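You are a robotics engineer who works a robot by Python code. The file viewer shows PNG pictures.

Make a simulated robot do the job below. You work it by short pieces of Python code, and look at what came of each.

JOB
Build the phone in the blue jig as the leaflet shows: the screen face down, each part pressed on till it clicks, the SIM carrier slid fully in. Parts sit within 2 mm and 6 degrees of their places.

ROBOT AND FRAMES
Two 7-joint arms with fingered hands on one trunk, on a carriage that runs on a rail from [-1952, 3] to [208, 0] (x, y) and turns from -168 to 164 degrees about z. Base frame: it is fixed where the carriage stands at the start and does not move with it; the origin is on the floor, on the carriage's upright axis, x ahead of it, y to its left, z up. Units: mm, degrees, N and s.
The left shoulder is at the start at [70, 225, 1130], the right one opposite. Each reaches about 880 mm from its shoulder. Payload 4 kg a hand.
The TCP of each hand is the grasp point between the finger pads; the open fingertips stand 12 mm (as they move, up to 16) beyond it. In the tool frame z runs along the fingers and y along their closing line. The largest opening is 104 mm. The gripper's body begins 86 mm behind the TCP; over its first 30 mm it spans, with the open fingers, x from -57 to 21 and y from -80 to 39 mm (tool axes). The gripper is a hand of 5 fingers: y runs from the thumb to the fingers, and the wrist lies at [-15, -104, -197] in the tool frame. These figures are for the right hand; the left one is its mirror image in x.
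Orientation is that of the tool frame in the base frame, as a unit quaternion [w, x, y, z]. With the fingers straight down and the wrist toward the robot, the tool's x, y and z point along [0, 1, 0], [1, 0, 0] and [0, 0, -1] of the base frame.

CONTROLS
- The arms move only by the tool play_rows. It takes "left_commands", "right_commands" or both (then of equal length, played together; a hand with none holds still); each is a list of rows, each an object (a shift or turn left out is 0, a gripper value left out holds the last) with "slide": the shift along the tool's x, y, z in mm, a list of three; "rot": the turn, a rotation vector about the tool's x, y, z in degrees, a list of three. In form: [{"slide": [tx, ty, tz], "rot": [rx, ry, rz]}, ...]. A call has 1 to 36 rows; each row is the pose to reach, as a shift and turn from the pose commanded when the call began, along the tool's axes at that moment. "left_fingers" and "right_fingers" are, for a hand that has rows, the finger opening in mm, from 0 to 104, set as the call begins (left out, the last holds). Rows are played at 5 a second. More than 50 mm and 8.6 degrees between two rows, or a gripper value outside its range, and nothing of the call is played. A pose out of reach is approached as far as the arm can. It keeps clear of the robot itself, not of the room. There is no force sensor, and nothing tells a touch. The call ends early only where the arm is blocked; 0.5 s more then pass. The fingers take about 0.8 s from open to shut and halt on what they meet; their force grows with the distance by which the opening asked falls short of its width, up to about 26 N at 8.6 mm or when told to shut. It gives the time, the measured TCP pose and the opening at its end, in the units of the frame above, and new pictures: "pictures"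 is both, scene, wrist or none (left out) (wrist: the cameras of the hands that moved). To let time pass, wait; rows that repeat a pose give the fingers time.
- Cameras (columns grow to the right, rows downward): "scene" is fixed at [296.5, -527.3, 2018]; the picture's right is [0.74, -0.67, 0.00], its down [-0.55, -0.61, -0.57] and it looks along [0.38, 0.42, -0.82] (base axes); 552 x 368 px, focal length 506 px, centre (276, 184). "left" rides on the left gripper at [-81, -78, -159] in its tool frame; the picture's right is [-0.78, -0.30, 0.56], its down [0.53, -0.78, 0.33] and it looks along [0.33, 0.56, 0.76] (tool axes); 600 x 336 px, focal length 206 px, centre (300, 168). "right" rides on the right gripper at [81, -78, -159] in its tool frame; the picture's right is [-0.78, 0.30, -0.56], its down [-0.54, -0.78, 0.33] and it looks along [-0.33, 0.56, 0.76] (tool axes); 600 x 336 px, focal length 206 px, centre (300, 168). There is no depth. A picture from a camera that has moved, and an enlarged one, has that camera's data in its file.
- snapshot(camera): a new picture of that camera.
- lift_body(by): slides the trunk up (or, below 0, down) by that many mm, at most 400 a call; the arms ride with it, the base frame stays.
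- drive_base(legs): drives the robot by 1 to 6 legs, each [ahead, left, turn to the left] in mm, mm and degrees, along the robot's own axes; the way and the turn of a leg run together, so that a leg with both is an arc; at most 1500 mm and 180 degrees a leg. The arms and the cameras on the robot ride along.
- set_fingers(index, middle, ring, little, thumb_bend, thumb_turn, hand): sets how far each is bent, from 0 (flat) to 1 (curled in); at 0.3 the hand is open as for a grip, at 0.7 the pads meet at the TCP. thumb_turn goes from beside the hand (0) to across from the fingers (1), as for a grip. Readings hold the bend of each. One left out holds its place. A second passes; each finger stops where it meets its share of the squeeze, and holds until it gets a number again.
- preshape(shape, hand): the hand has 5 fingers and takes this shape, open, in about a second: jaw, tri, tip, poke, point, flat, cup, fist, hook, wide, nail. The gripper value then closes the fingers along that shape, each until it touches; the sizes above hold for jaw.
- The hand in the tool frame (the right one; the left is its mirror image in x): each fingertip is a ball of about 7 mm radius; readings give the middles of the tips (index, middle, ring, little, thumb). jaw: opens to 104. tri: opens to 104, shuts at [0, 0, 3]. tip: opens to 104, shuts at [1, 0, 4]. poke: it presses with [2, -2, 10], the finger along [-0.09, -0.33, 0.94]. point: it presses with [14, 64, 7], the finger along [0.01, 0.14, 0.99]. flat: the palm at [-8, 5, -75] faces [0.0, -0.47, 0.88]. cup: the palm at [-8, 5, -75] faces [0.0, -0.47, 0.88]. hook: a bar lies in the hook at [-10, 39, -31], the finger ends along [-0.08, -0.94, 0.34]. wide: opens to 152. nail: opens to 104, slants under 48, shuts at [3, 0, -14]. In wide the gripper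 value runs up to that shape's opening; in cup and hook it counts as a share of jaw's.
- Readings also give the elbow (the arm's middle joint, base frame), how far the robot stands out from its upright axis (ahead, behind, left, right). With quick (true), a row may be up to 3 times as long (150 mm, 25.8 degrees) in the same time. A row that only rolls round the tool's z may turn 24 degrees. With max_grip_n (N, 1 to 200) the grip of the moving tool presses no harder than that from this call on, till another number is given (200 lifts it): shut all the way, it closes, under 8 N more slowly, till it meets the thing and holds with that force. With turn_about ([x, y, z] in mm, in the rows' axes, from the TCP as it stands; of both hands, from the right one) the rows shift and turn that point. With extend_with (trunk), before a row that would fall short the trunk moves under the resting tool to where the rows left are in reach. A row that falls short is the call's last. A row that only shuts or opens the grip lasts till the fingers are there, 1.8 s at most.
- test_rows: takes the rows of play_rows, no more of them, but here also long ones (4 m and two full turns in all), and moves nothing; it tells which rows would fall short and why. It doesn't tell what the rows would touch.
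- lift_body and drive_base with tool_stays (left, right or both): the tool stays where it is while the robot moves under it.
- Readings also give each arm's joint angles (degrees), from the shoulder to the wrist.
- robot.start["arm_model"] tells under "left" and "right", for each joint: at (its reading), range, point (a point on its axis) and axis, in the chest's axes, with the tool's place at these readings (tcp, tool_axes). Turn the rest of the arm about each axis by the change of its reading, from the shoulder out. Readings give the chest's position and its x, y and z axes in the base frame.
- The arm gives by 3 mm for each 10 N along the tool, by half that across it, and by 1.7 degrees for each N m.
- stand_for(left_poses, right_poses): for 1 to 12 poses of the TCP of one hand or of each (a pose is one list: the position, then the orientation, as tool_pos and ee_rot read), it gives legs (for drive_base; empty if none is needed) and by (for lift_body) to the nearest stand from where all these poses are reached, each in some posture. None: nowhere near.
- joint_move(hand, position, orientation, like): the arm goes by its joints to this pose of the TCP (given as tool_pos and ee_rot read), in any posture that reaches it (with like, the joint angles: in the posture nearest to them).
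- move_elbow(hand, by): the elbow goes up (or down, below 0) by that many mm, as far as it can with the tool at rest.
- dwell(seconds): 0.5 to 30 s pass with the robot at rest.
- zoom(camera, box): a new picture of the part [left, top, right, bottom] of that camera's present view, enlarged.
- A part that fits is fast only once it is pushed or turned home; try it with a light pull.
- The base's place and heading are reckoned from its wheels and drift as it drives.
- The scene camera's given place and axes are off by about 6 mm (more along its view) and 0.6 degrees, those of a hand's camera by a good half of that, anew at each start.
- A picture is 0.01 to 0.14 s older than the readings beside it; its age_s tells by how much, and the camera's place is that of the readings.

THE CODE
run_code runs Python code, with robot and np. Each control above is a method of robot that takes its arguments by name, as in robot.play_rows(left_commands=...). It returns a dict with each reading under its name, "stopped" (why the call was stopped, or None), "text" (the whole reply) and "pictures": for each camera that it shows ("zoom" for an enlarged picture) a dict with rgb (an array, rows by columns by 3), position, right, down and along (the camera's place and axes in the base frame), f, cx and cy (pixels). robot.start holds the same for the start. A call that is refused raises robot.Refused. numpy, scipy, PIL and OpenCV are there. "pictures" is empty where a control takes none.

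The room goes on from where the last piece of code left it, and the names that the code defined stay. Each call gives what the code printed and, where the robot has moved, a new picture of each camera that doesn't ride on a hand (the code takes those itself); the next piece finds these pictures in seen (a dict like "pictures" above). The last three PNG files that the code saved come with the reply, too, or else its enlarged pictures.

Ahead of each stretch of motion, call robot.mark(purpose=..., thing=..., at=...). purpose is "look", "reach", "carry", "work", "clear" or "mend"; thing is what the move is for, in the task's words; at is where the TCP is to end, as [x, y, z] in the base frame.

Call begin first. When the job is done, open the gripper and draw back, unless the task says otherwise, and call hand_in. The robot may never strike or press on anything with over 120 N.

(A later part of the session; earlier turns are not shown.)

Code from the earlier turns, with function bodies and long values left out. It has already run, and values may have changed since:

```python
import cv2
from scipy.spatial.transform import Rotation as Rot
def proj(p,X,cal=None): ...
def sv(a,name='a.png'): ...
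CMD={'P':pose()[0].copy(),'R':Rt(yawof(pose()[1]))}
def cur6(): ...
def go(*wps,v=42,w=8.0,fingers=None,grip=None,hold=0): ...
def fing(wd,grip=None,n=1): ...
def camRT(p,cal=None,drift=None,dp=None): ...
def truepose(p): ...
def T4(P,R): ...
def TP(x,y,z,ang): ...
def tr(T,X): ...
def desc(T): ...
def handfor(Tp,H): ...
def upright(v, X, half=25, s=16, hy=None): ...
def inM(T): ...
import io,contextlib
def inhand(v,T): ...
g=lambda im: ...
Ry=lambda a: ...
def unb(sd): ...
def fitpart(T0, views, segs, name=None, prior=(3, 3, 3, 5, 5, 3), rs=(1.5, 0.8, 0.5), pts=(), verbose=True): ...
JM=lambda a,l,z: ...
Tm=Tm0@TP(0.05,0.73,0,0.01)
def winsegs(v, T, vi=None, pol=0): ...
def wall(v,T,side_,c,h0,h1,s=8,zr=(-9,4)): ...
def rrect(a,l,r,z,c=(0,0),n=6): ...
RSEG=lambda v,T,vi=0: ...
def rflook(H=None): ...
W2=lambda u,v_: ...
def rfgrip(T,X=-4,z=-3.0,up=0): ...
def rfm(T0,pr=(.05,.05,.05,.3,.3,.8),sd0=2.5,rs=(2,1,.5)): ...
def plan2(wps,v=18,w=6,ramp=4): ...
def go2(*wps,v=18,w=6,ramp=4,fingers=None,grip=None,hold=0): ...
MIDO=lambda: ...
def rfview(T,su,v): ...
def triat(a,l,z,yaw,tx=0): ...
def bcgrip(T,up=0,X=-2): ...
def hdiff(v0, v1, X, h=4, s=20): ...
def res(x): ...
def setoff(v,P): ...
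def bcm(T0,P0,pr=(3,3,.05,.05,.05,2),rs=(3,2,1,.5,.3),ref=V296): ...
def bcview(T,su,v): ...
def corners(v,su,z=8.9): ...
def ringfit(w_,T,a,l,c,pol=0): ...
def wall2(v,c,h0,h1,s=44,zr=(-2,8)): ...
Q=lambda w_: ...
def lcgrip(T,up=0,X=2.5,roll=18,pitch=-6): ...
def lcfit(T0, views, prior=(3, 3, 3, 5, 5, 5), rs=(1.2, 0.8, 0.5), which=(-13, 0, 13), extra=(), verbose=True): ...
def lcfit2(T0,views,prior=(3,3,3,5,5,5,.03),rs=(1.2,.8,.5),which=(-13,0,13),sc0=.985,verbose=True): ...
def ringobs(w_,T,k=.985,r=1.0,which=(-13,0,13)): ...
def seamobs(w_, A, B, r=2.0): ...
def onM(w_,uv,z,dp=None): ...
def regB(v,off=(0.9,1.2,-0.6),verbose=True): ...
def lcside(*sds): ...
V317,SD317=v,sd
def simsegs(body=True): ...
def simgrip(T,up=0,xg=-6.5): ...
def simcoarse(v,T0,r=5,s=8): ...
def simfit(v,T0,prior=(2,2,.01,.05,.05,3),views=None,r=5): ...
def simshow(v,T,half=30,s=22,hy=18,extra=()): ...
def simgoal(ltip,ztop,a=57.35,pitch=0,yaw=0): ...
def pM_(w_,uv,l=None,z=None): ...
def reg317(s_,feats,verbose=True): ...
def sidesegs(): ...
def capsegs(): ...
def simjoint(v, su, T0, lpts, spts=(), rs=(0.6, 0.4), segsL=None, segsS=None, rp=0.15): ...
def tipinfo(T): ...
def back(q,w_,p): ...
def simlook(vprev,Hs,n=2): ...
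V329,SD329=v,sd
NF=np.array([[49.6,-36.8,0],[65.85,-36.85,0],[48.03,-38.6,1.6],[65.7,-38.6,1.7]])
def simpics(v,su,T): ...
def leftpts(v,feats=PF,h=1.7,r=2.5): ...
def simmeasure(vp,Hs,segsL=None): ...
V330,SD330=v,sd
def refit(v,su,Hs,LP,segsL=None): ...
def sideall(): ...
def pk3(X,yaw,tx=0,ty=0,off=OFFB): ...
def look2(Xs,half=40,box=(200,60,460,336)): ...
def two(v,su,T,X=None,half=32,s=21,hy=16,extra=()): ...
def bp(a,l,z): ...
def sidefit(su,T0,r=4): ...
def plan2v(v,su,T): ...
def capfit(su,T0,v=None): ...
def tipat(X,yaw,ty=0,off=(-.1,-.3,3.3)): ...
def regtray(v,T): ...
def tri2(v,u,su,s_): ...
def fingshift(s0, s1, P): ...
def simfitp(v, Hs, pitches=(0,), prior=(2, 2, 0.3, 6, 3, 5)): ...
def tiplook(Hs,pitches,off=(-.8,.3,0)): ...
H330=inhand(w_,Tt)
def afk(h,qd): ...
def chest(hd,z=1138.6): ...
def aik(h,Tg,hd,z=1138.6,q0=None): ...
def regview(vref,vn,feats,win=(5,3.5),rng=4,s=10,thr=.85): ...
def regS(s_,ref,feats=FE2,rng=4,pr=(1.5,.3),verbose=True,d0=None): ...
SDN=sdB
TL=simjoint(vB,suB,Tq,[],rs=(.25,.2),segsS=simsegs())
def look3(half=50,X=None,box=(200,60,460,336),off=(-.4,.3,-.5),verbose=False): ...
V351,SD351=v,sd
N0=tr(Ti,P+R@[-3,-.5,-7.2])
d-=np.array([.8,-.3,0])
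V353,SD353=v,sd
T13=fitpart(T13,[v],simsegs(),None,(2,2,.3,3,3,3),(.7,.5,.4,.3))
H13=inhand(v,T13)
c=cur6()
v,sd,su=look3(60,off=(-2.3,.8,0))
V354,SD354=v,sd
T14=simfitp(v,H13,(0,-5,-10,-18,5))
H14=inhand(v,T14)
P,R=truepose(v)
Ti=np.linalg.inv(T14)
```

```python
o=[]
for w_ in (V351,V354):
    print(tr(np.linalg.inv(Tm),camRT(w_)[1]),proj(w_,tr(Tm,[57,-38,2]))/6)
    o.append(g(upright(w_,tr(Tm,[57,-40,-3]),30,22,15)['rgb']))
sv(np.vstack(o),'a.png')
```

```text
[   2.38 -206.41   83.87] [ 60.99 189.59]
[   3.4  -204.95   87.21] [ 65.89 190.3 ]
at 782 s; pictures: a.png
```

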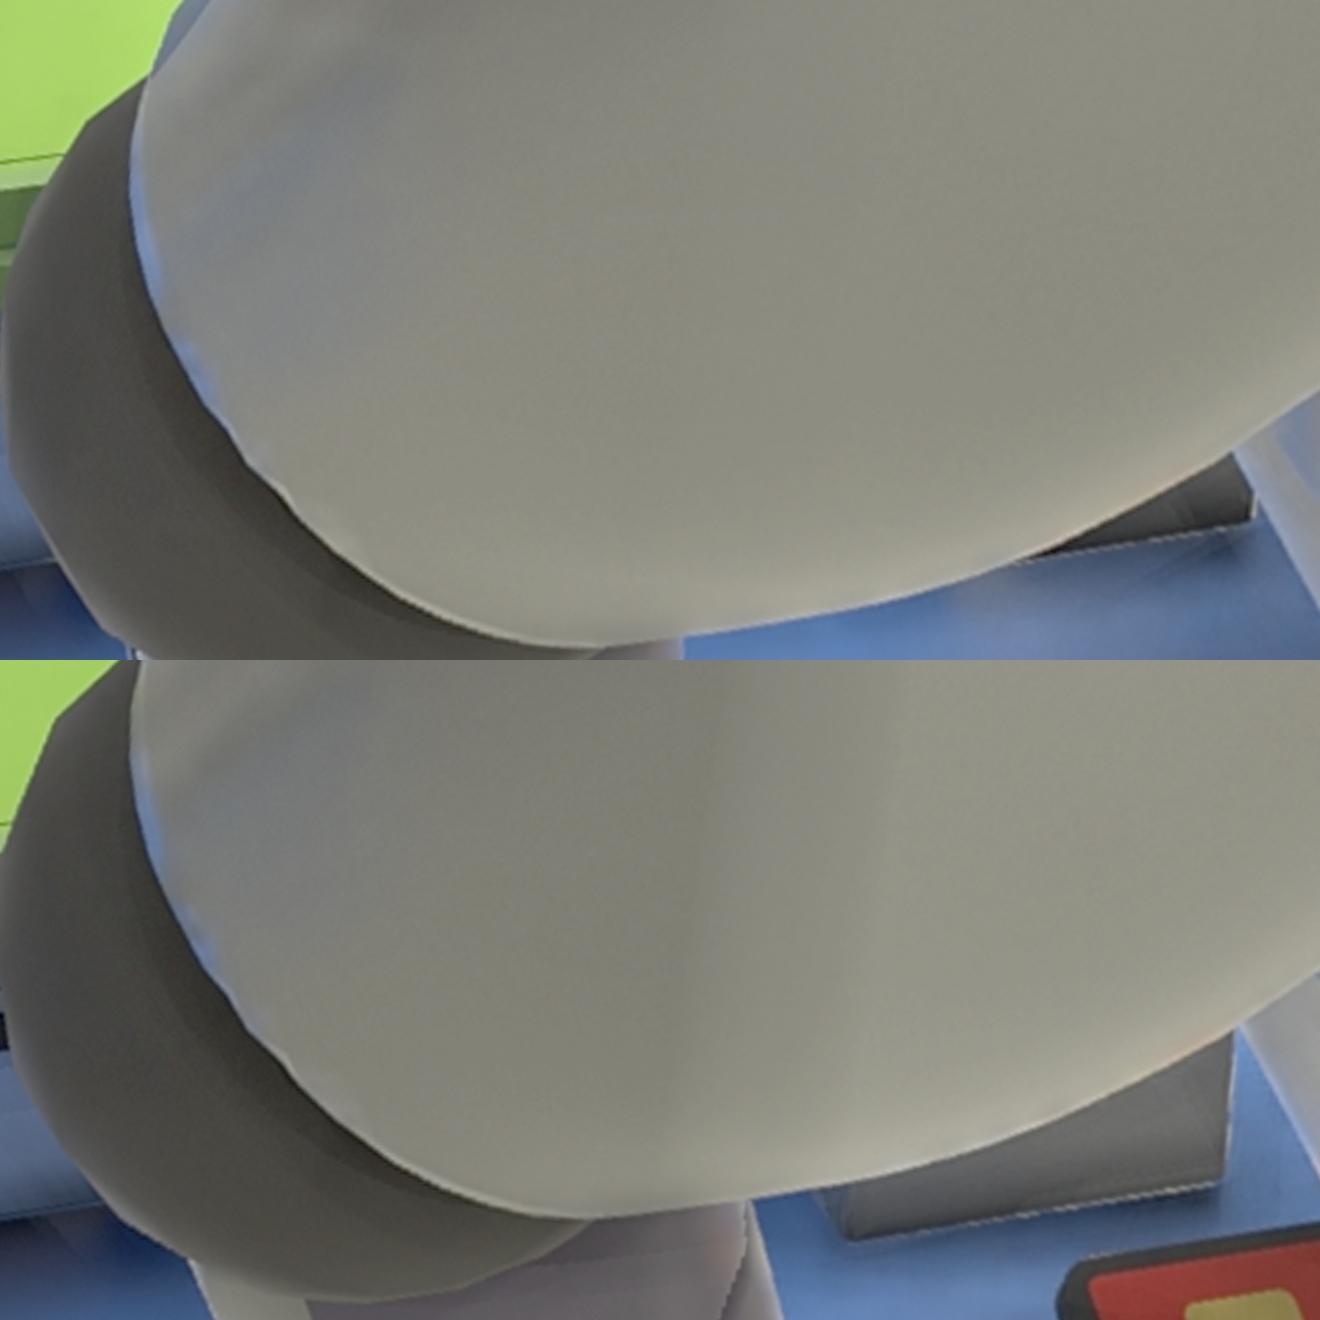

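```python
Tg=simgoal(-53,5,a=56,pitch=-26); hg=handfor(Tg,H14); hg[:3]-=[-1,-.3,0]; print(hg,cur6())
robot.mark(purpose='carry',thing='SIM carrier',at=list(handfor(simgoal(-36,3.3),H14)[:3]))
c=cur6(); m=(c+hg)/2; m[2]+=2; m[:2]+=JM(0,-2,0)[:2]
go2(list(m),list(hg),v=9,w=4,ramp=2)
v,sd,su=look3(50,off=(-1,-.3,0)); V355,SD355=v,sd
T15_=simfitp(v,H14,(0,-5,5)); H15=inhand(v,T15_); print(inM(T15_),'H',desc(H15),v['w'])
sv(g(upright(v,tr(Tm,[57,-40,0]),22,32,14)['rgb']),'a.png')
sv(two(v,su,T15_,X=tr(T15_,[0,0,2]),half=24,s=24,hy=13),'b.png')
```

```text
[ 953.34 -279.64  837.35    8.22   -0.99   20.03] [ 973.8  -286.54  825.42    8.33    0.     23.  ]
rows 5 t 783.3 at [ 952.9 -281.   837.1] err [-0.44 -1.36 -0.25] w 9.9
5 fitpart [] edges 13 rms 0.56 sd [0.15 0.35 0.27 0.52 0.64 0.68]
[ 56.19 -63.96  -0.26  91.84 -26.     0.3 ] H [   2.32   -1.19  -11.64   -1.3     5.83 -177.98] 9.9
at 783 s; pictures: scene, a.png, b.png
```

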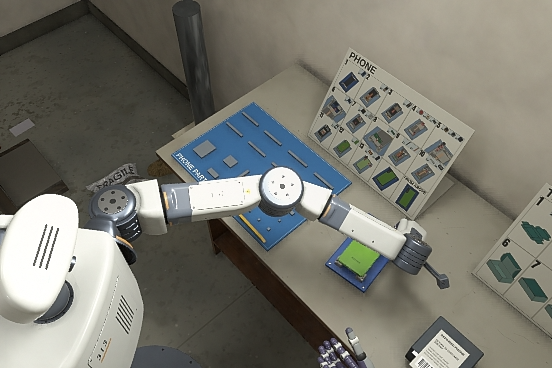

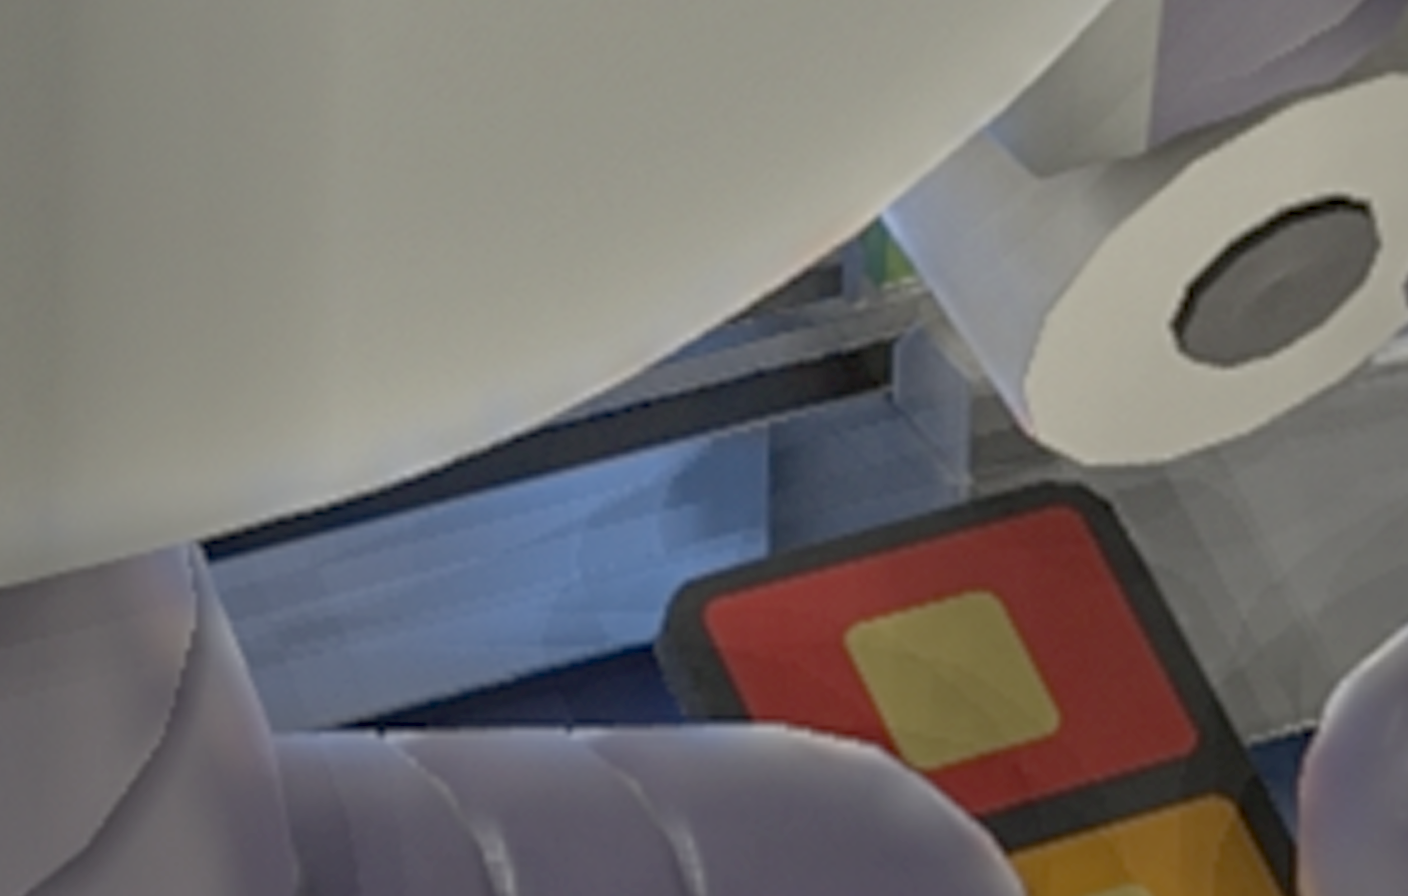

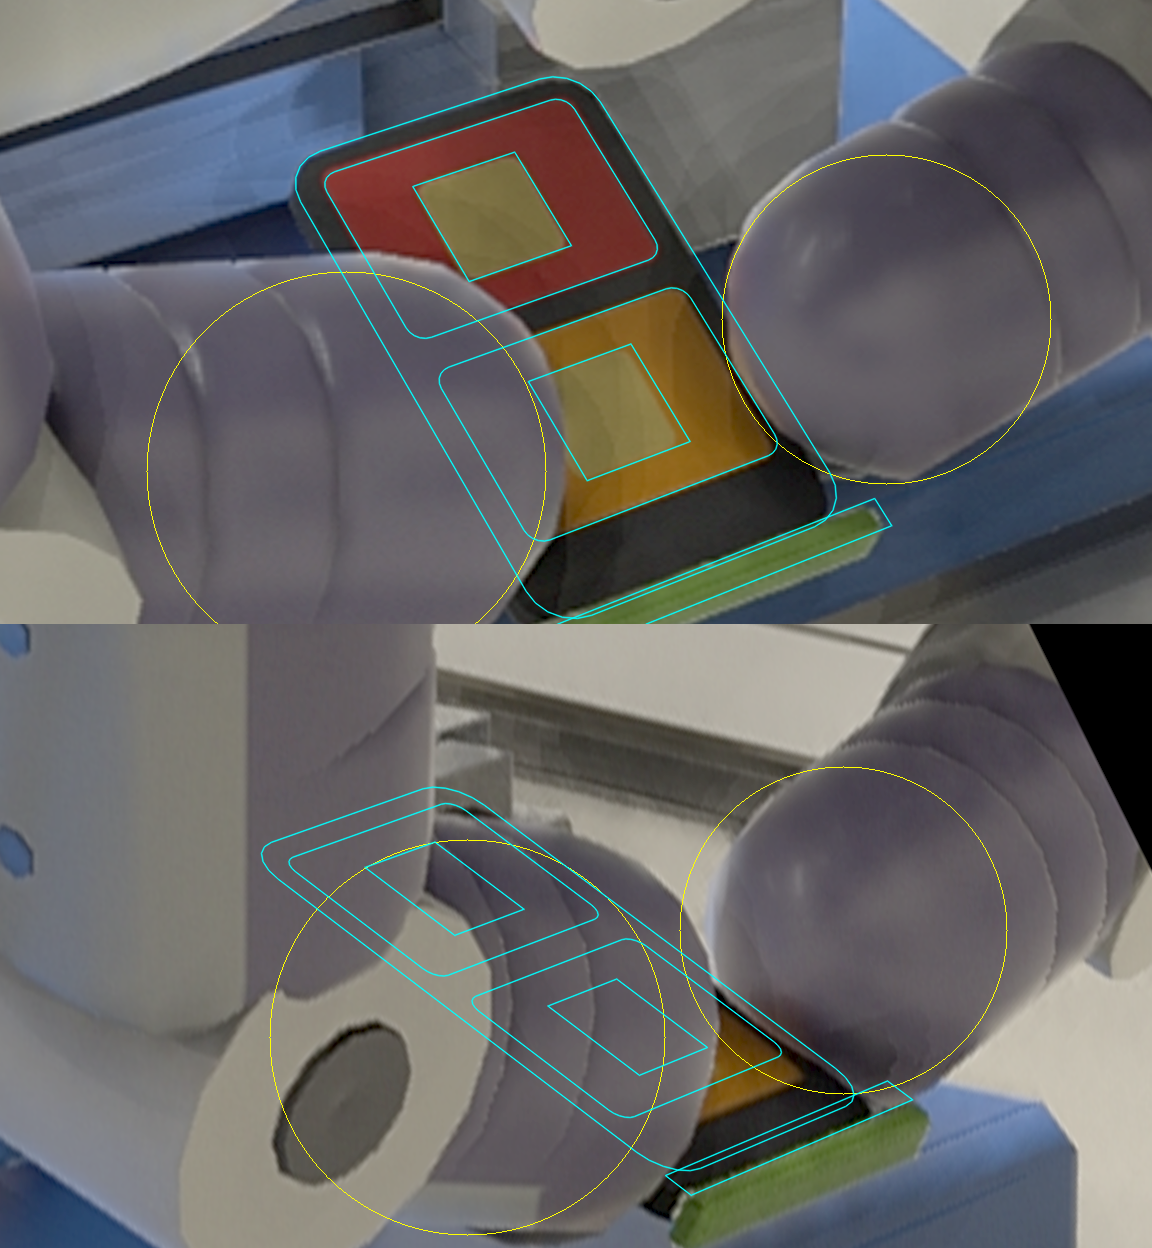

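```python
a=wall2(unb(SD317),-38.6,42,72,s=48,zr=(-2,7)); b=wall2(unb(SDN),-38.6,42,72,s=48,zr=(-2,7)); 
print(NF, [tr(np.linalg.inv(Tm),x) for x in NF] if not isinstance(NF,dict) else '')
cc=wall2(V355,-38.6,42,72,s=48,zr=(-2,7))
sv(np.vstack([a,b,cc]),'a.png')
print(tr(np.linalg.inv(Tm),camRT(unb(SDN))[1]),tr(np.linalg.inv(Tm),camRT(V355)[1]))
```

```text
[[ 49.6  -36.8    0.  ]
 [ 65.85 -36.85   0.  ]
 [ 48.03 -38.6    1.6 ]
 [ 65.7  -38.6    1.7 ]] [array([-799.27,  308.5 , -850.77]), array([-783.2 ,  306.12, -850.74]), array([-801.09,  306.94, -849.18]), array([-783.6 ,  304.41, -849.04])]
[-247.98 -287.43  105.95] [ -17.79 -190.58  103.97]
at 783 s; pictures: a.png
```

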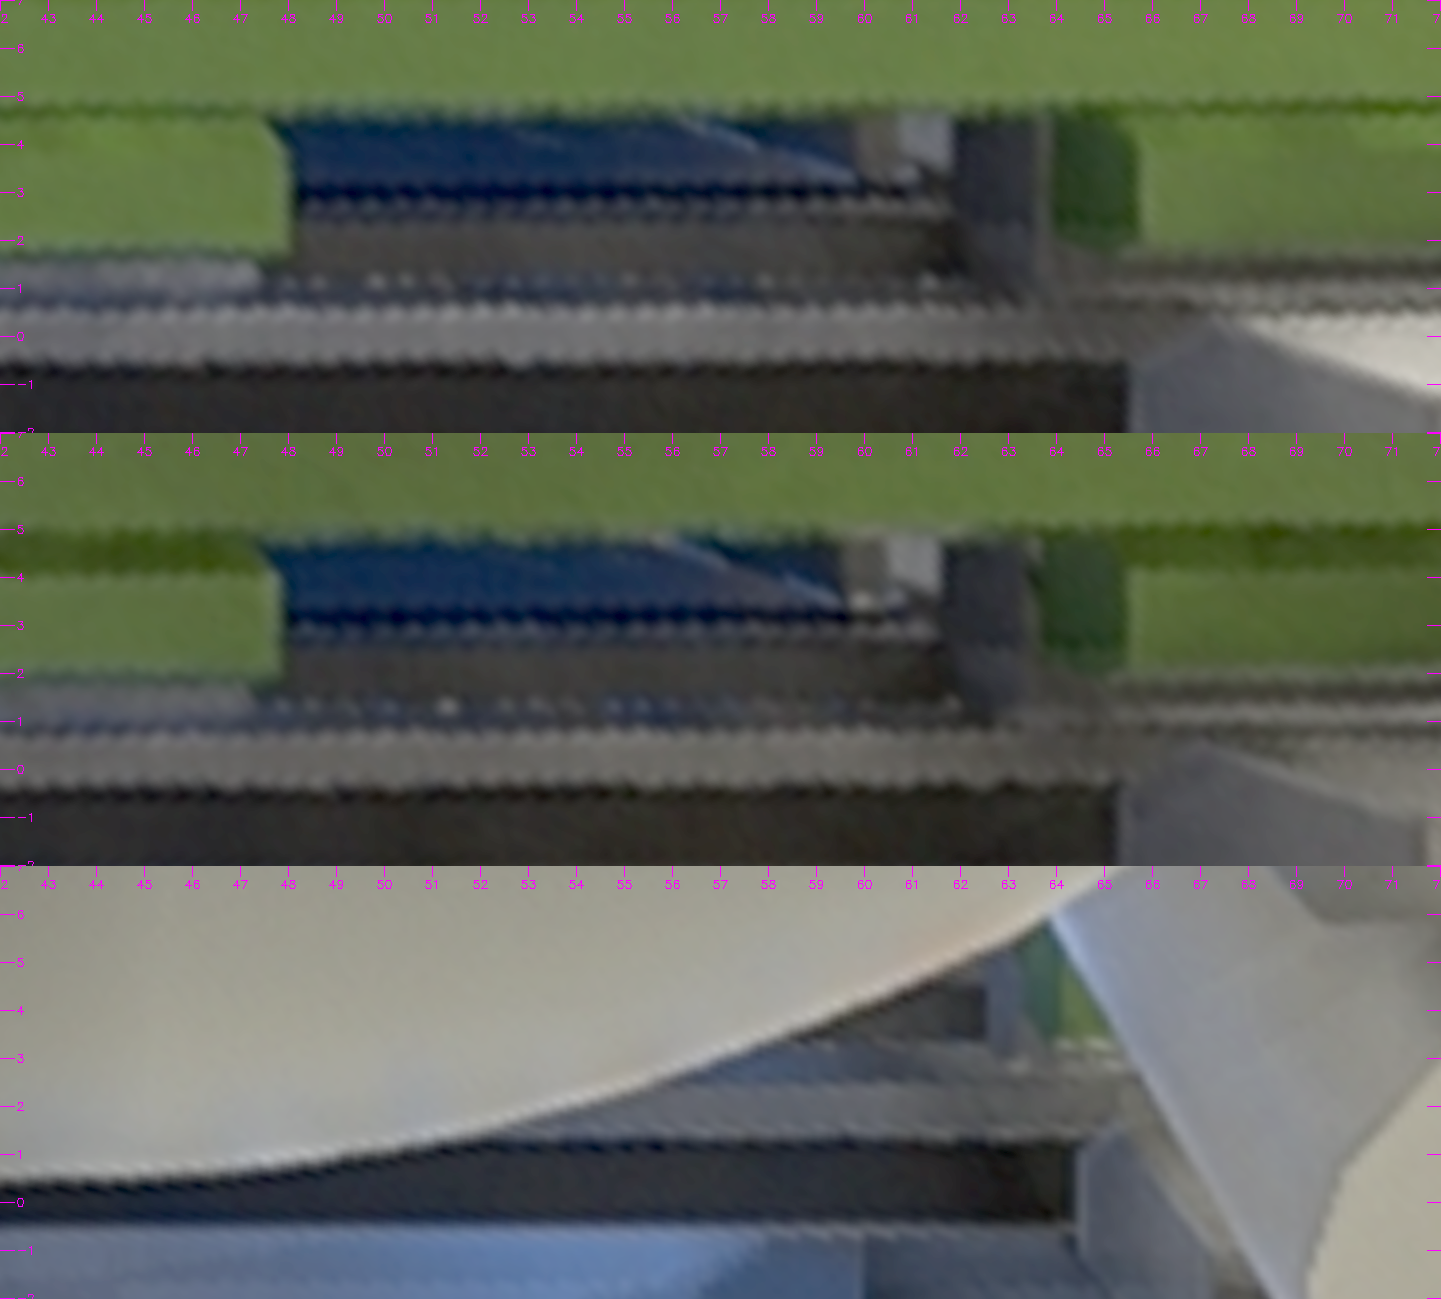

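```python
c=cur6(); go(list(c+JM(1,8,-.3)),v=4)
v,sd,su=look3(50,off=(-1,-.3,0)); V356,SD356=v,sd
cc=wall2(v,-38.6,42,72,s=48,zr=(-2,8))
sv(np.vstack([wall2(unb(SD317),-38.6,42,72,s=48,zr=(-2,7)),cc]),'a.png')
sv(g(upright(v,tr(Tm,[57,-40,0]),22,32,14)['rgb']),'b.png')
print(tr(np.linalg.inv(Tm),camRT(v)[1]))
```

```text
t 784.6 at [ 952.1 -271.4  838.8] err [-1.08  0.18  1.75] rot err [-0.01 -0.01  0.27] w 9.9
[ -16.56 -182.55  103.85]
at 785 s; pictures: scene, a.png, b.png
```

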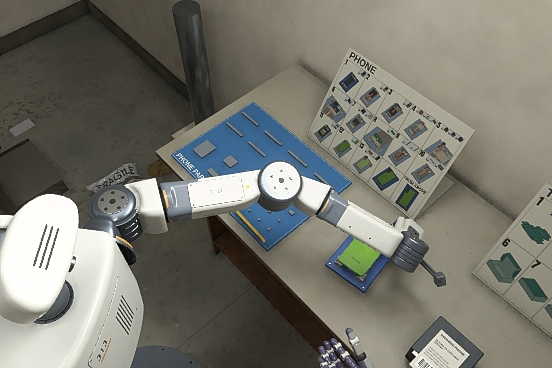

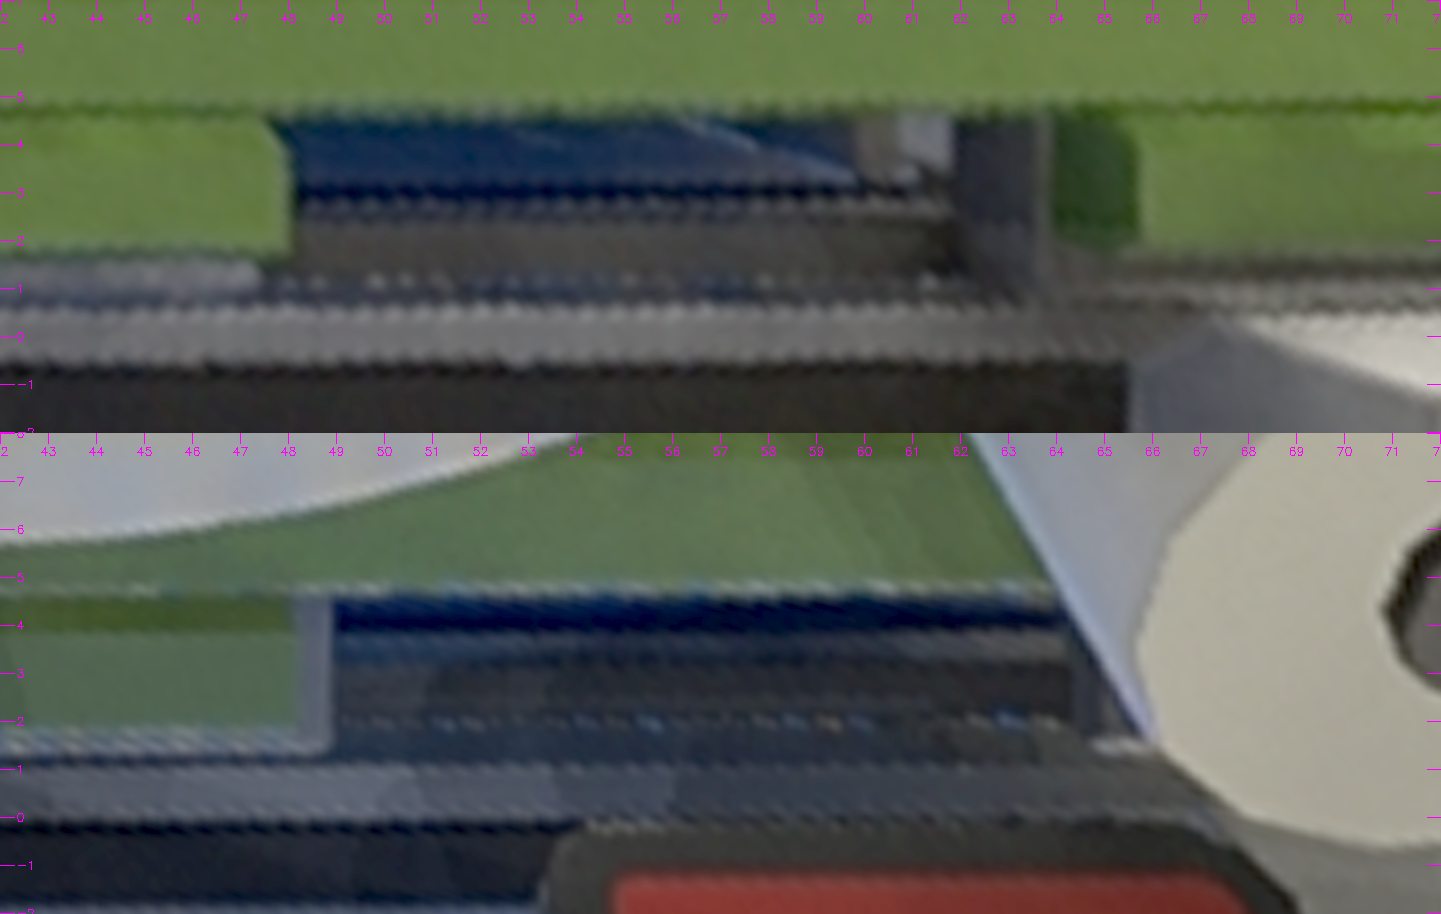

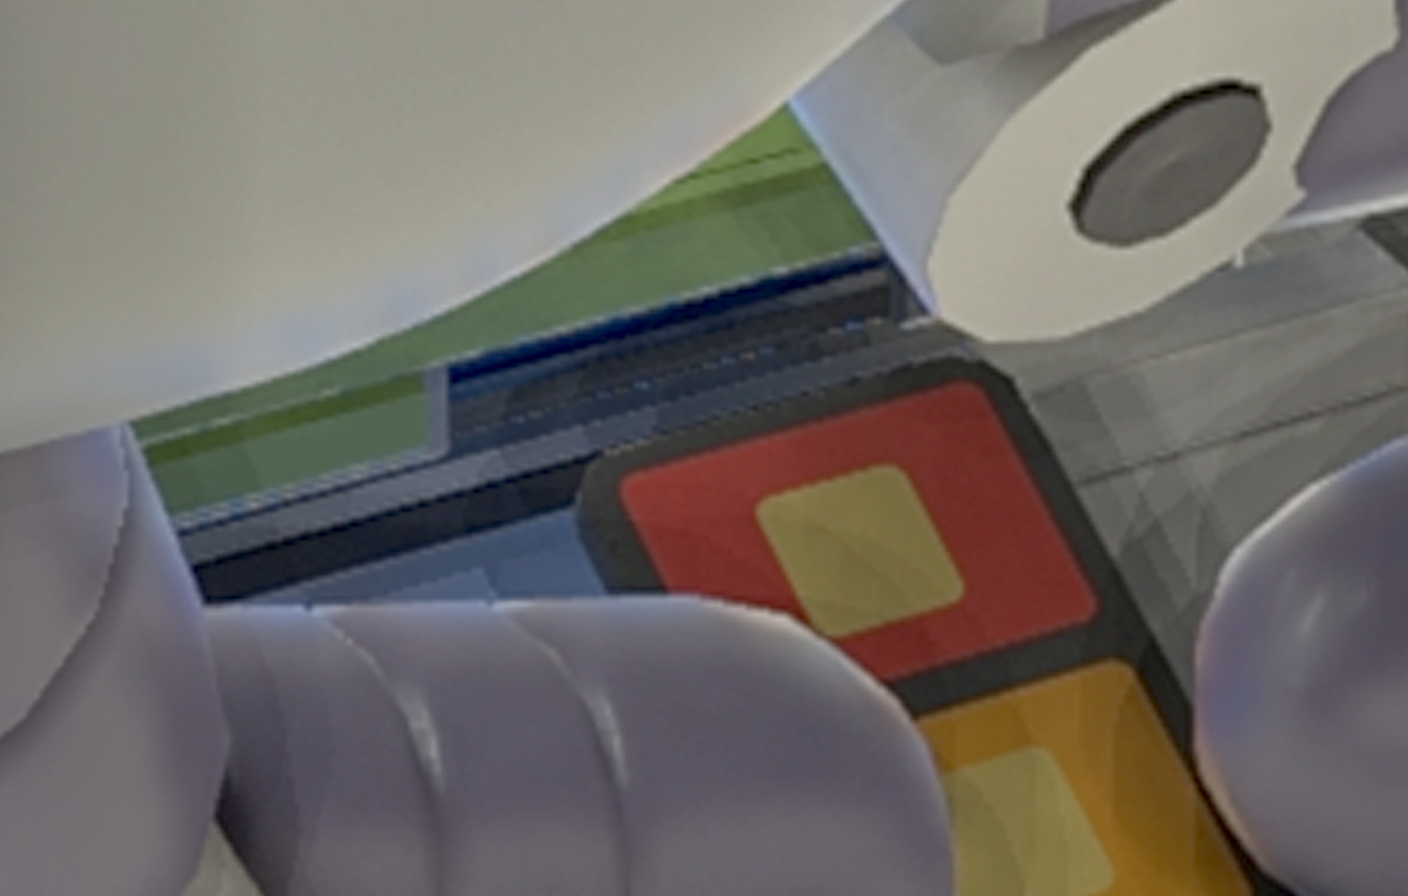

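```python
def hfit(v,Hs,starts=((0,0,0),),prior=(2,2,.4,5,5,5),vb=True):
    best=None
    for dx,dy,p in starts:
        H=Hs@T4([-5.5+dx,dy,-.8],Ry(p))@T4([5.5,0,.8],np.eye(3)); T=T4(*truepose(v))@H; o=io.StringIO()
        with contextlib.redirect_stdout(o): T=fitpart(T,[v],simsegs(),None,prior,(.7,.5,.35,.3))
        s=o.getvalue().split(); sc=float(s[s.index('rms')+1])-.05*int(s[s.index('edges')+1])
        if best is None or sc<best[0]: best=(sc,(dx,dy,p),T,o.getvalue())
    if vb: print(best[1],best[3].strip())
    return best[2]
ST5=[(0,0,0),(0,.5,0),(0,-.5,0),(-.7,0,0),(.7,0,0),(0,0,4),(0,0,-4)]
for w_ in (V353,V354,V355,V356):
    T=hfit(w_,H13,ST5); print(desc(inhand(w_,T)))
HS=inhand(v,T)
w_=V330; print('flat check',desc(inhand(w_,hfit(w_,H330,ST5))))
sv(two(v,su,T,X=tr(T,[0,0,2]),half=22,s=30,hy=12),'b.png')
```

```text
(0, 0.5, 0) fitpart [] edges 14 rms 0.28 sd [0.17 0.46 0.33 0.57 0.61 0.6 ]
[  2.54  -1.56 -11.65   0.61   6.87 179.23]
(0, 0.5, 0) fitpart [] edges 14 rms 0.48 sd [0.17 0.46 0.33 0.55 0.58 0.58]
[   2.36   -1.49  -11.76    0.27    5.82 -178.98]
(0, -0.5, 0) fitpart [] edges 14 rms 0.51 sd [0.18 0.43 0.34 0.55 0.62 0.58]
[   2.3    -1.45  -11.72    0.21    6.   -178.77]
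(-0.7, 0, 0) fitpart [] edges 14 rms 0.51 sd [0.18 0.43 0.34 0.56 0.63 0.59]
[   2.46   -1.31  -11.43    0.15    6.2  -178.94]
(0, 0, -4) fitpart [] edges 13 rms 0.55 sd [0.16 0.24 0.38 0.5  0.87 0.4 ]
flat check [  2.7   -1.4   -9.67  -0.58  -0.38 178.84]
at 785 s; pictures: b.png
```

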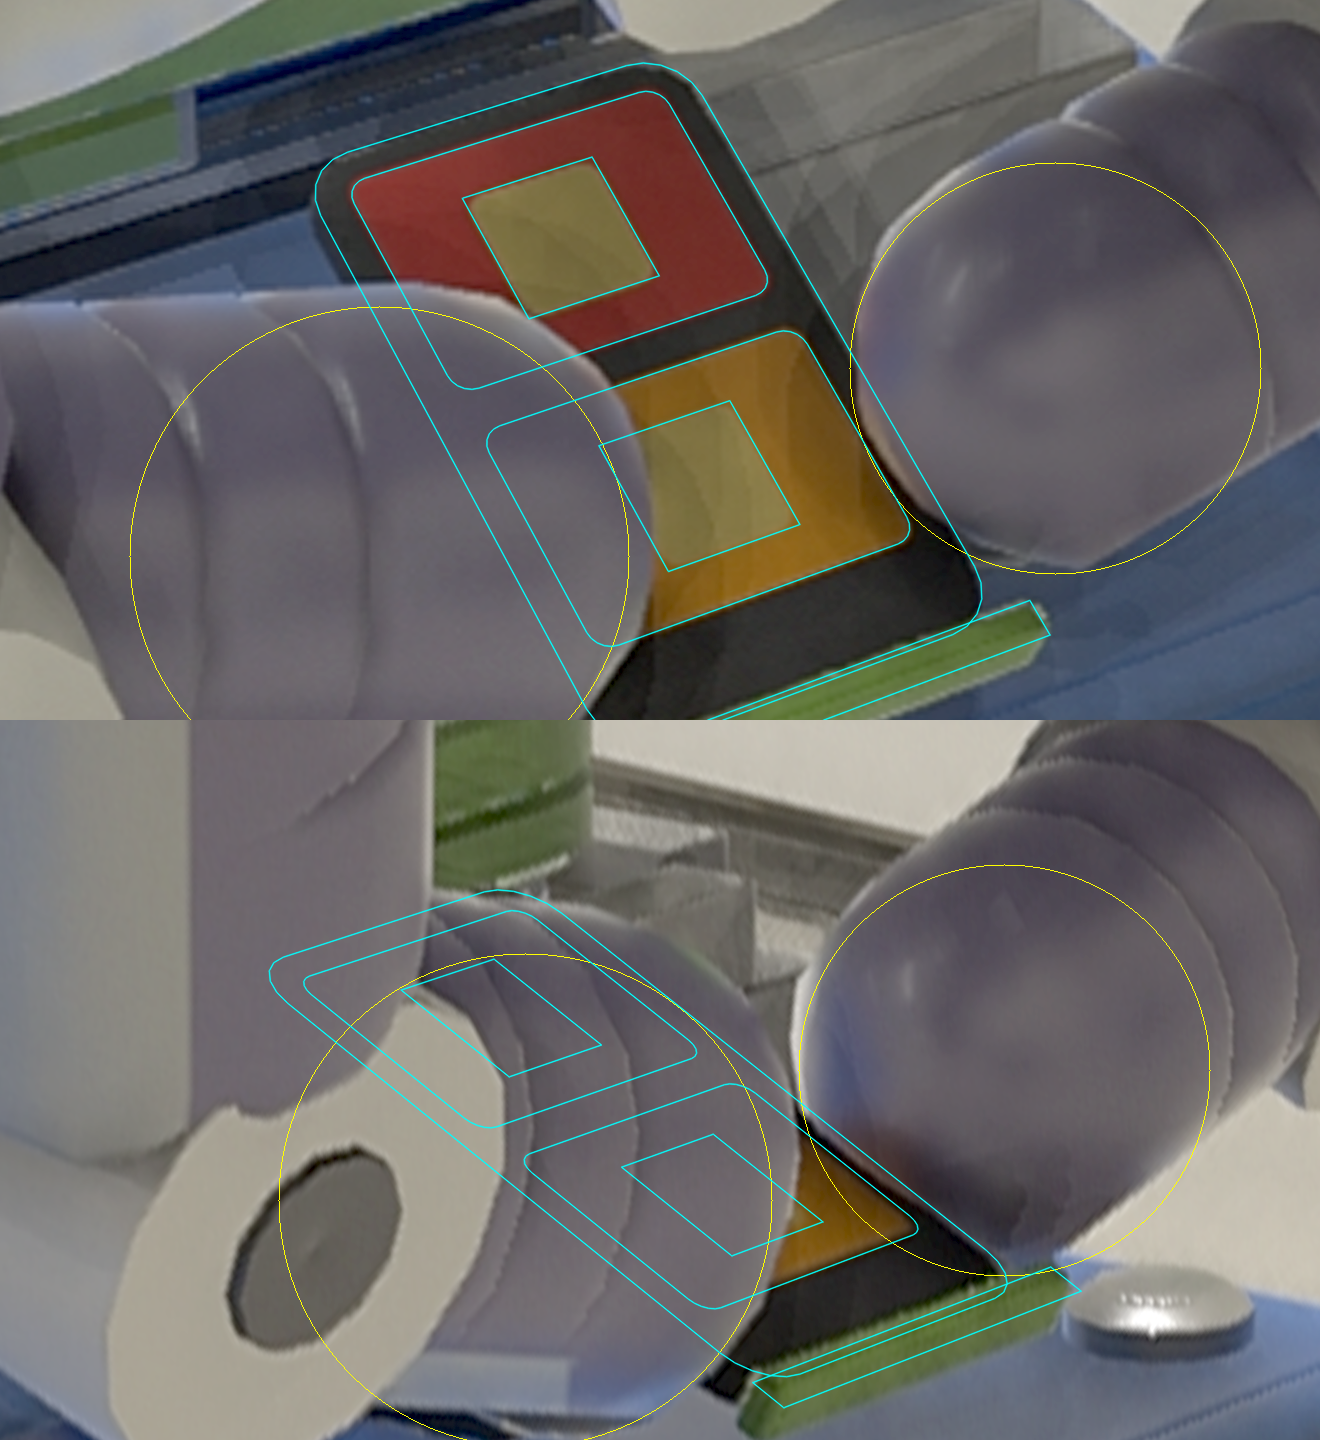

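```python
HS=T4([2.4,-1.42,-11.62],Rot.from_euler('ZYX',[.2,6.0,-178.95],degrees=True).as_matrix())
OFF=np.array([-1,-.2,0.]); wps=[]
for pt,l_,z_ in ((-18,-44.5,4.6),(-9,-43.5,4.0),(-2.5,-42.5,3.6)):
    h_=handfor(simgoal(l_,z_,a=57.1,pitch=pt),HS); h_[:3]-=OFF; wps.append(list(h_))
print(np.array(wps))
go2(*wps,v=6,w=5,ramp=2)
v,sd,su=look3(50,off=OFF); V357,SD357=v,sd
T=hfit(v,HS,ST5); print(desc(inhand(v,T)),v['w']); tipinfo(T)
sv(two(v,su,T,X=tr(T,[2,0,2]),half=24,s=28,hy=13),'b.png')
QN=upright(v,tr(Tm,[57,-39,2]),16,44,11); QN['rgb']=g(QN['rgb']); im=QN['rgb'].copy()
for X in NF: uv=proj(QN,tr(Tm,X)); cv2.circle(im,(int(uv[0]),int(uv[1])),4,(255,0,255),1)
sv(im,'a.png')
```

```text
[[ 953.56 -273.37  838.36    8.31   -0.94   11.95]
 [ 953.75 -274.65  839.72    8.32   -0.93    2.95]
 [ 953.81 -275.09  840.96    8.34   -0.92   -3.55]]
rows 7 t 786.4 at [ 952.1 -276.7  841.1] err [-1.71 -1.61  0.14] w 9.9
(0, 0, 0) fitpart [] edges 14 rms 0.54 sd [0.16 0.21 0.37 0.53 0.74 0.42]
[   1.96   -1.61  -11.58   -2.58    6.5  -179.08] 9.9
M [ 56.92 -54.95   3.07  92.81  -3.05   0.12] tip [ 56.34 -42.98   3.71] tip corners z 3.72 3.69 grip [ 57.22 -60.93   2.75]
at 786 s; pictures: scene, b.png, a.png
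```

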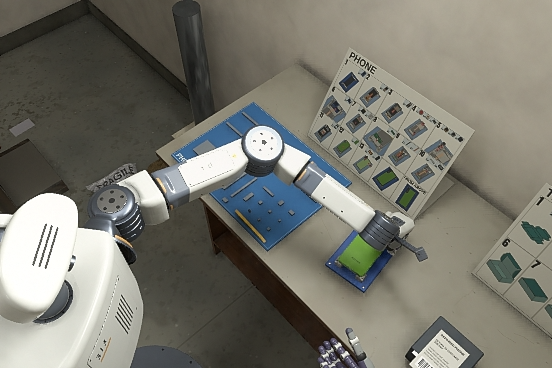

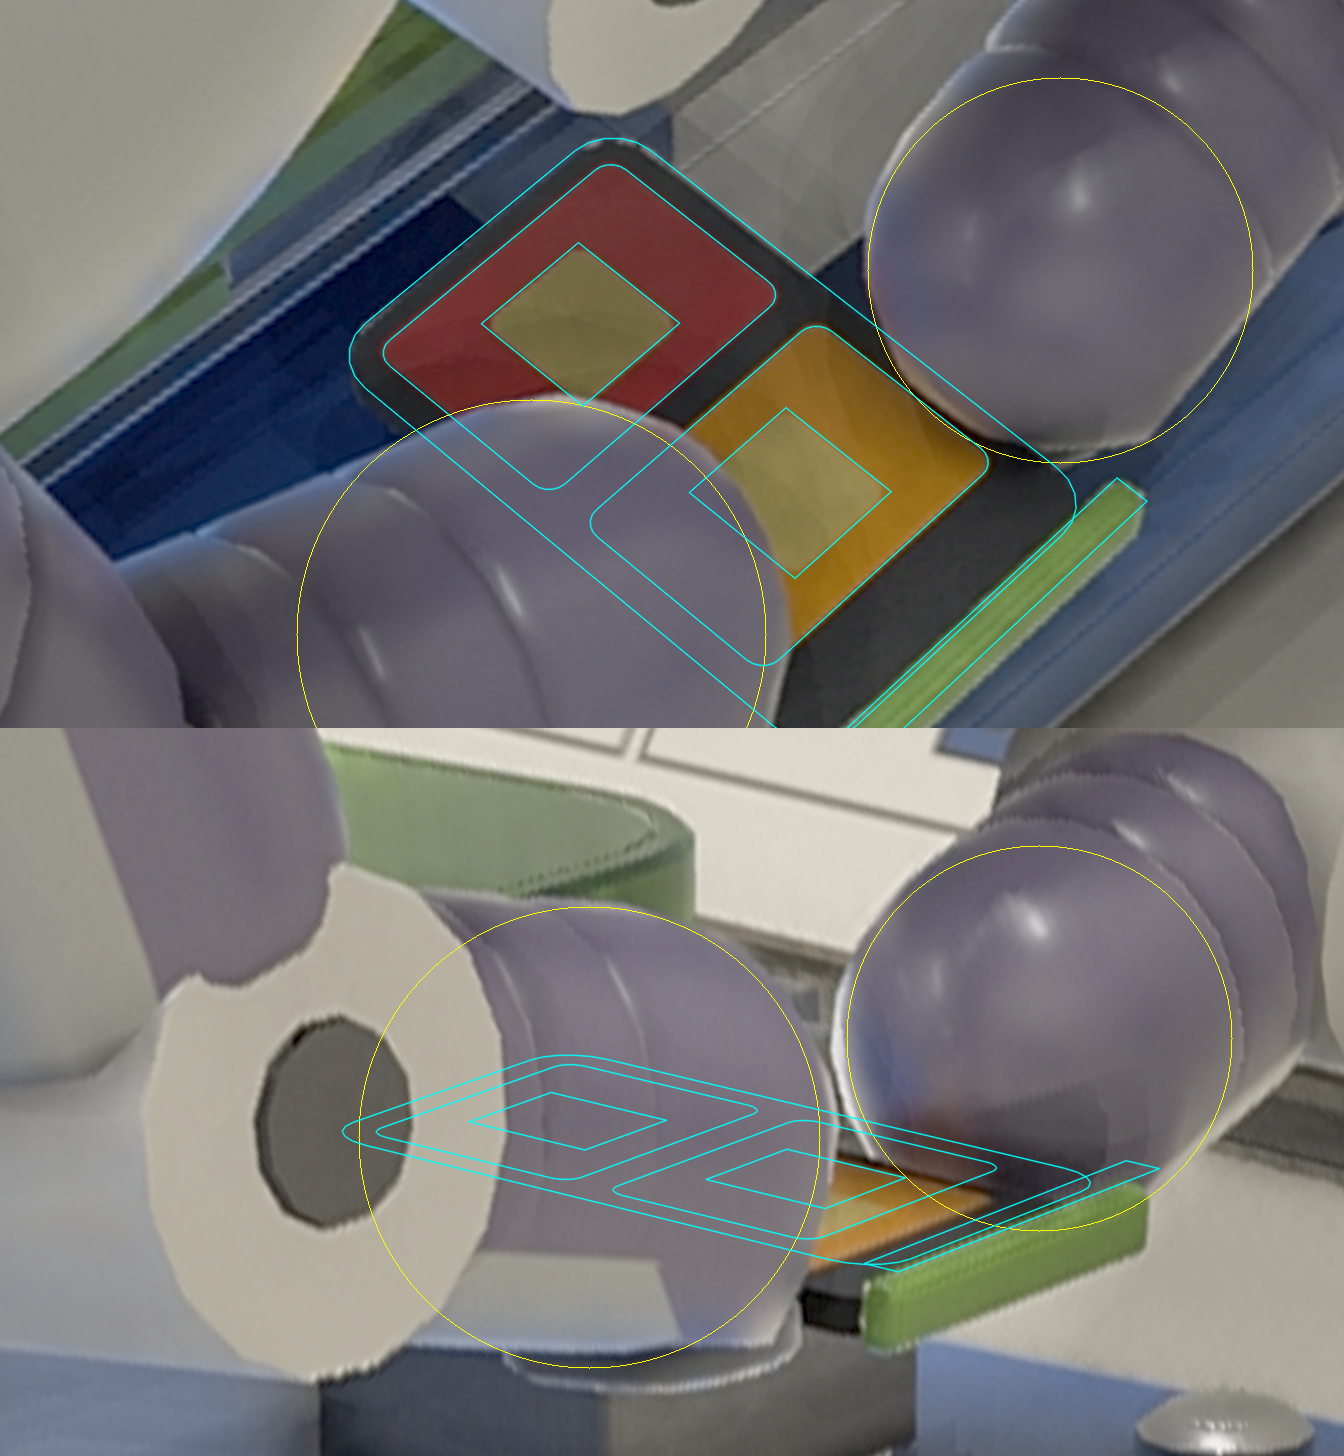

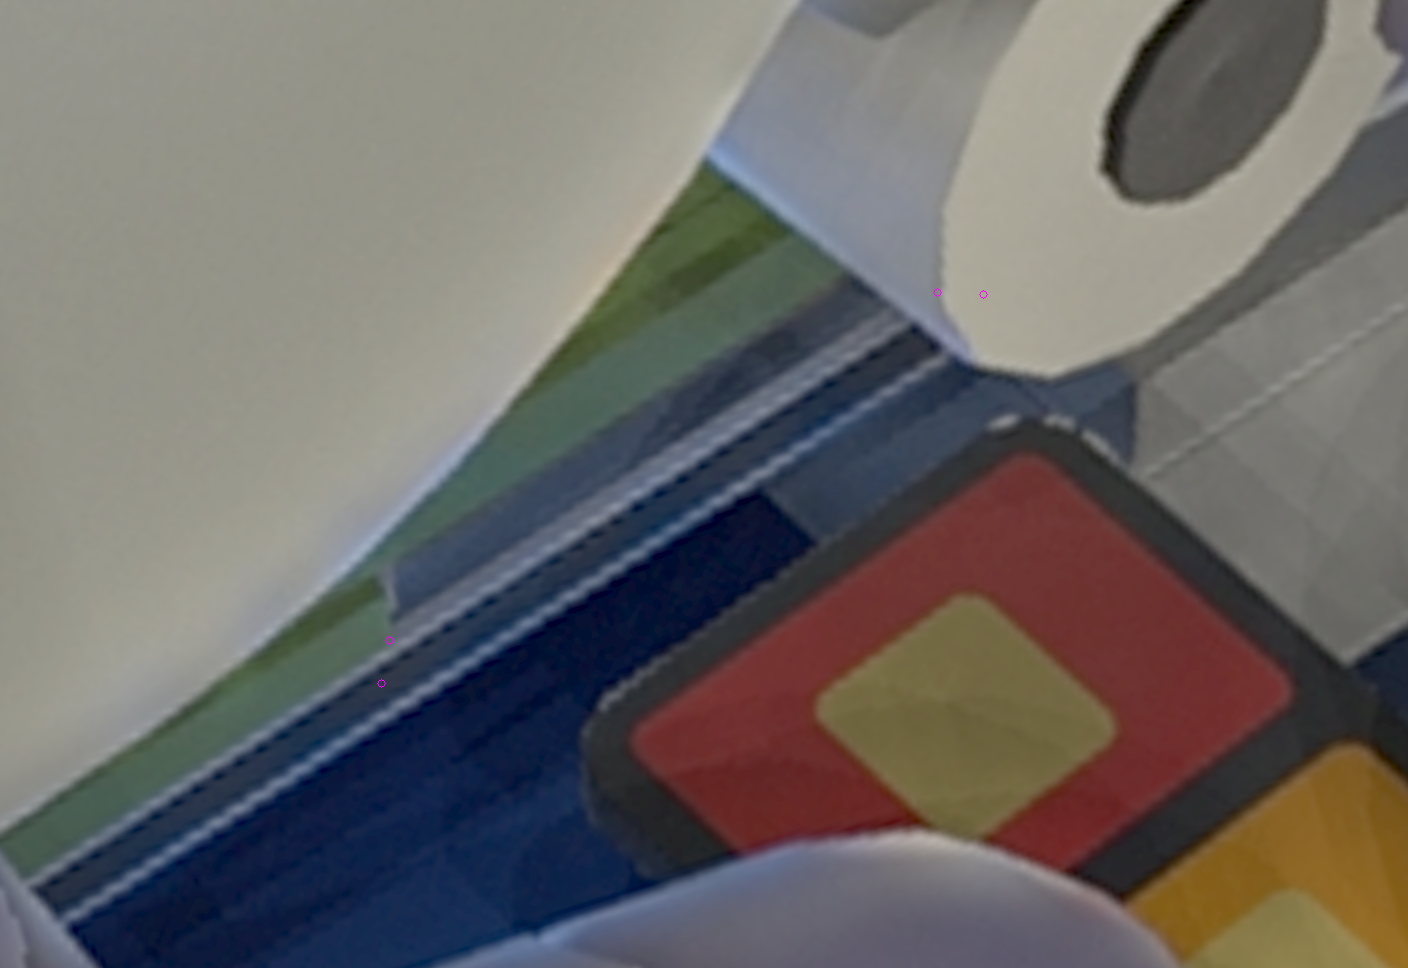

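```python
def wallimg(v,c,h0,h1,z0,z1,s=40):
    u=np.arange(h0*s,h1*s+1)/s; z=np.arange(z0*s,z1*s+1)/s; U,Z=np.meshgrid(u,z)
    uv=proj(v,tr(Tm,np.stack([U,0*U+c,Z],-1))).astype(np.float32); return u,z,cv2.remap(v['rgb'],uv[...,0],uv[...,1],cv2.INTER_CUBIC).astype(float)
def notchoff(v,aw=(51,60),r=1.6,vb=True):
    # offsets of the skirt's notch (near end, top edge) on the plane l=-38.6
    u,z,im=wallimg(v,-38.6,42,64,-1,9); gr=cv2.GaussianBlur(im[...,1]-np.maximum(im[...,2],im[...,0]*.9),(0,0),3)
    p=gr[:,(u>aw[0])&(u<aw[1])].mean(1); d=np.gradient(p); k=abs(z-4.62)<r; i=np.where(k)[0][d[k].argmax()]; dz=z[i]-4.62
    p=gr[(z>2.2+dz)&(z<3.7+dz)].mean(0); d=-np.gradient(p); k=abs(u-48.03)<r; j=np.where(k)[0][d[k].argmax()]; da=u[j]-48.03
    if vb: print('notch off',round(da,2),round(dz,2))
    return da,dz
d317=notchoff(unb(SD317)); dN=notchoff(unb(SDN)); notchoff(V356); notchoff(V357); notchoff(V330)
sv(np.vstack([wall2(w_,-38.6,42,72,s=46,zr=(-2,8)) for w_ in (V357,V330,V329)]),'a.png')
```

```text
notch off 0.07 -0.07
notch off -0.13 0.18
notch off 0.2 0.13
notch off 0.3 0.98
notch off -0.11 -0.32
at 786 s; pictures: a.png
```

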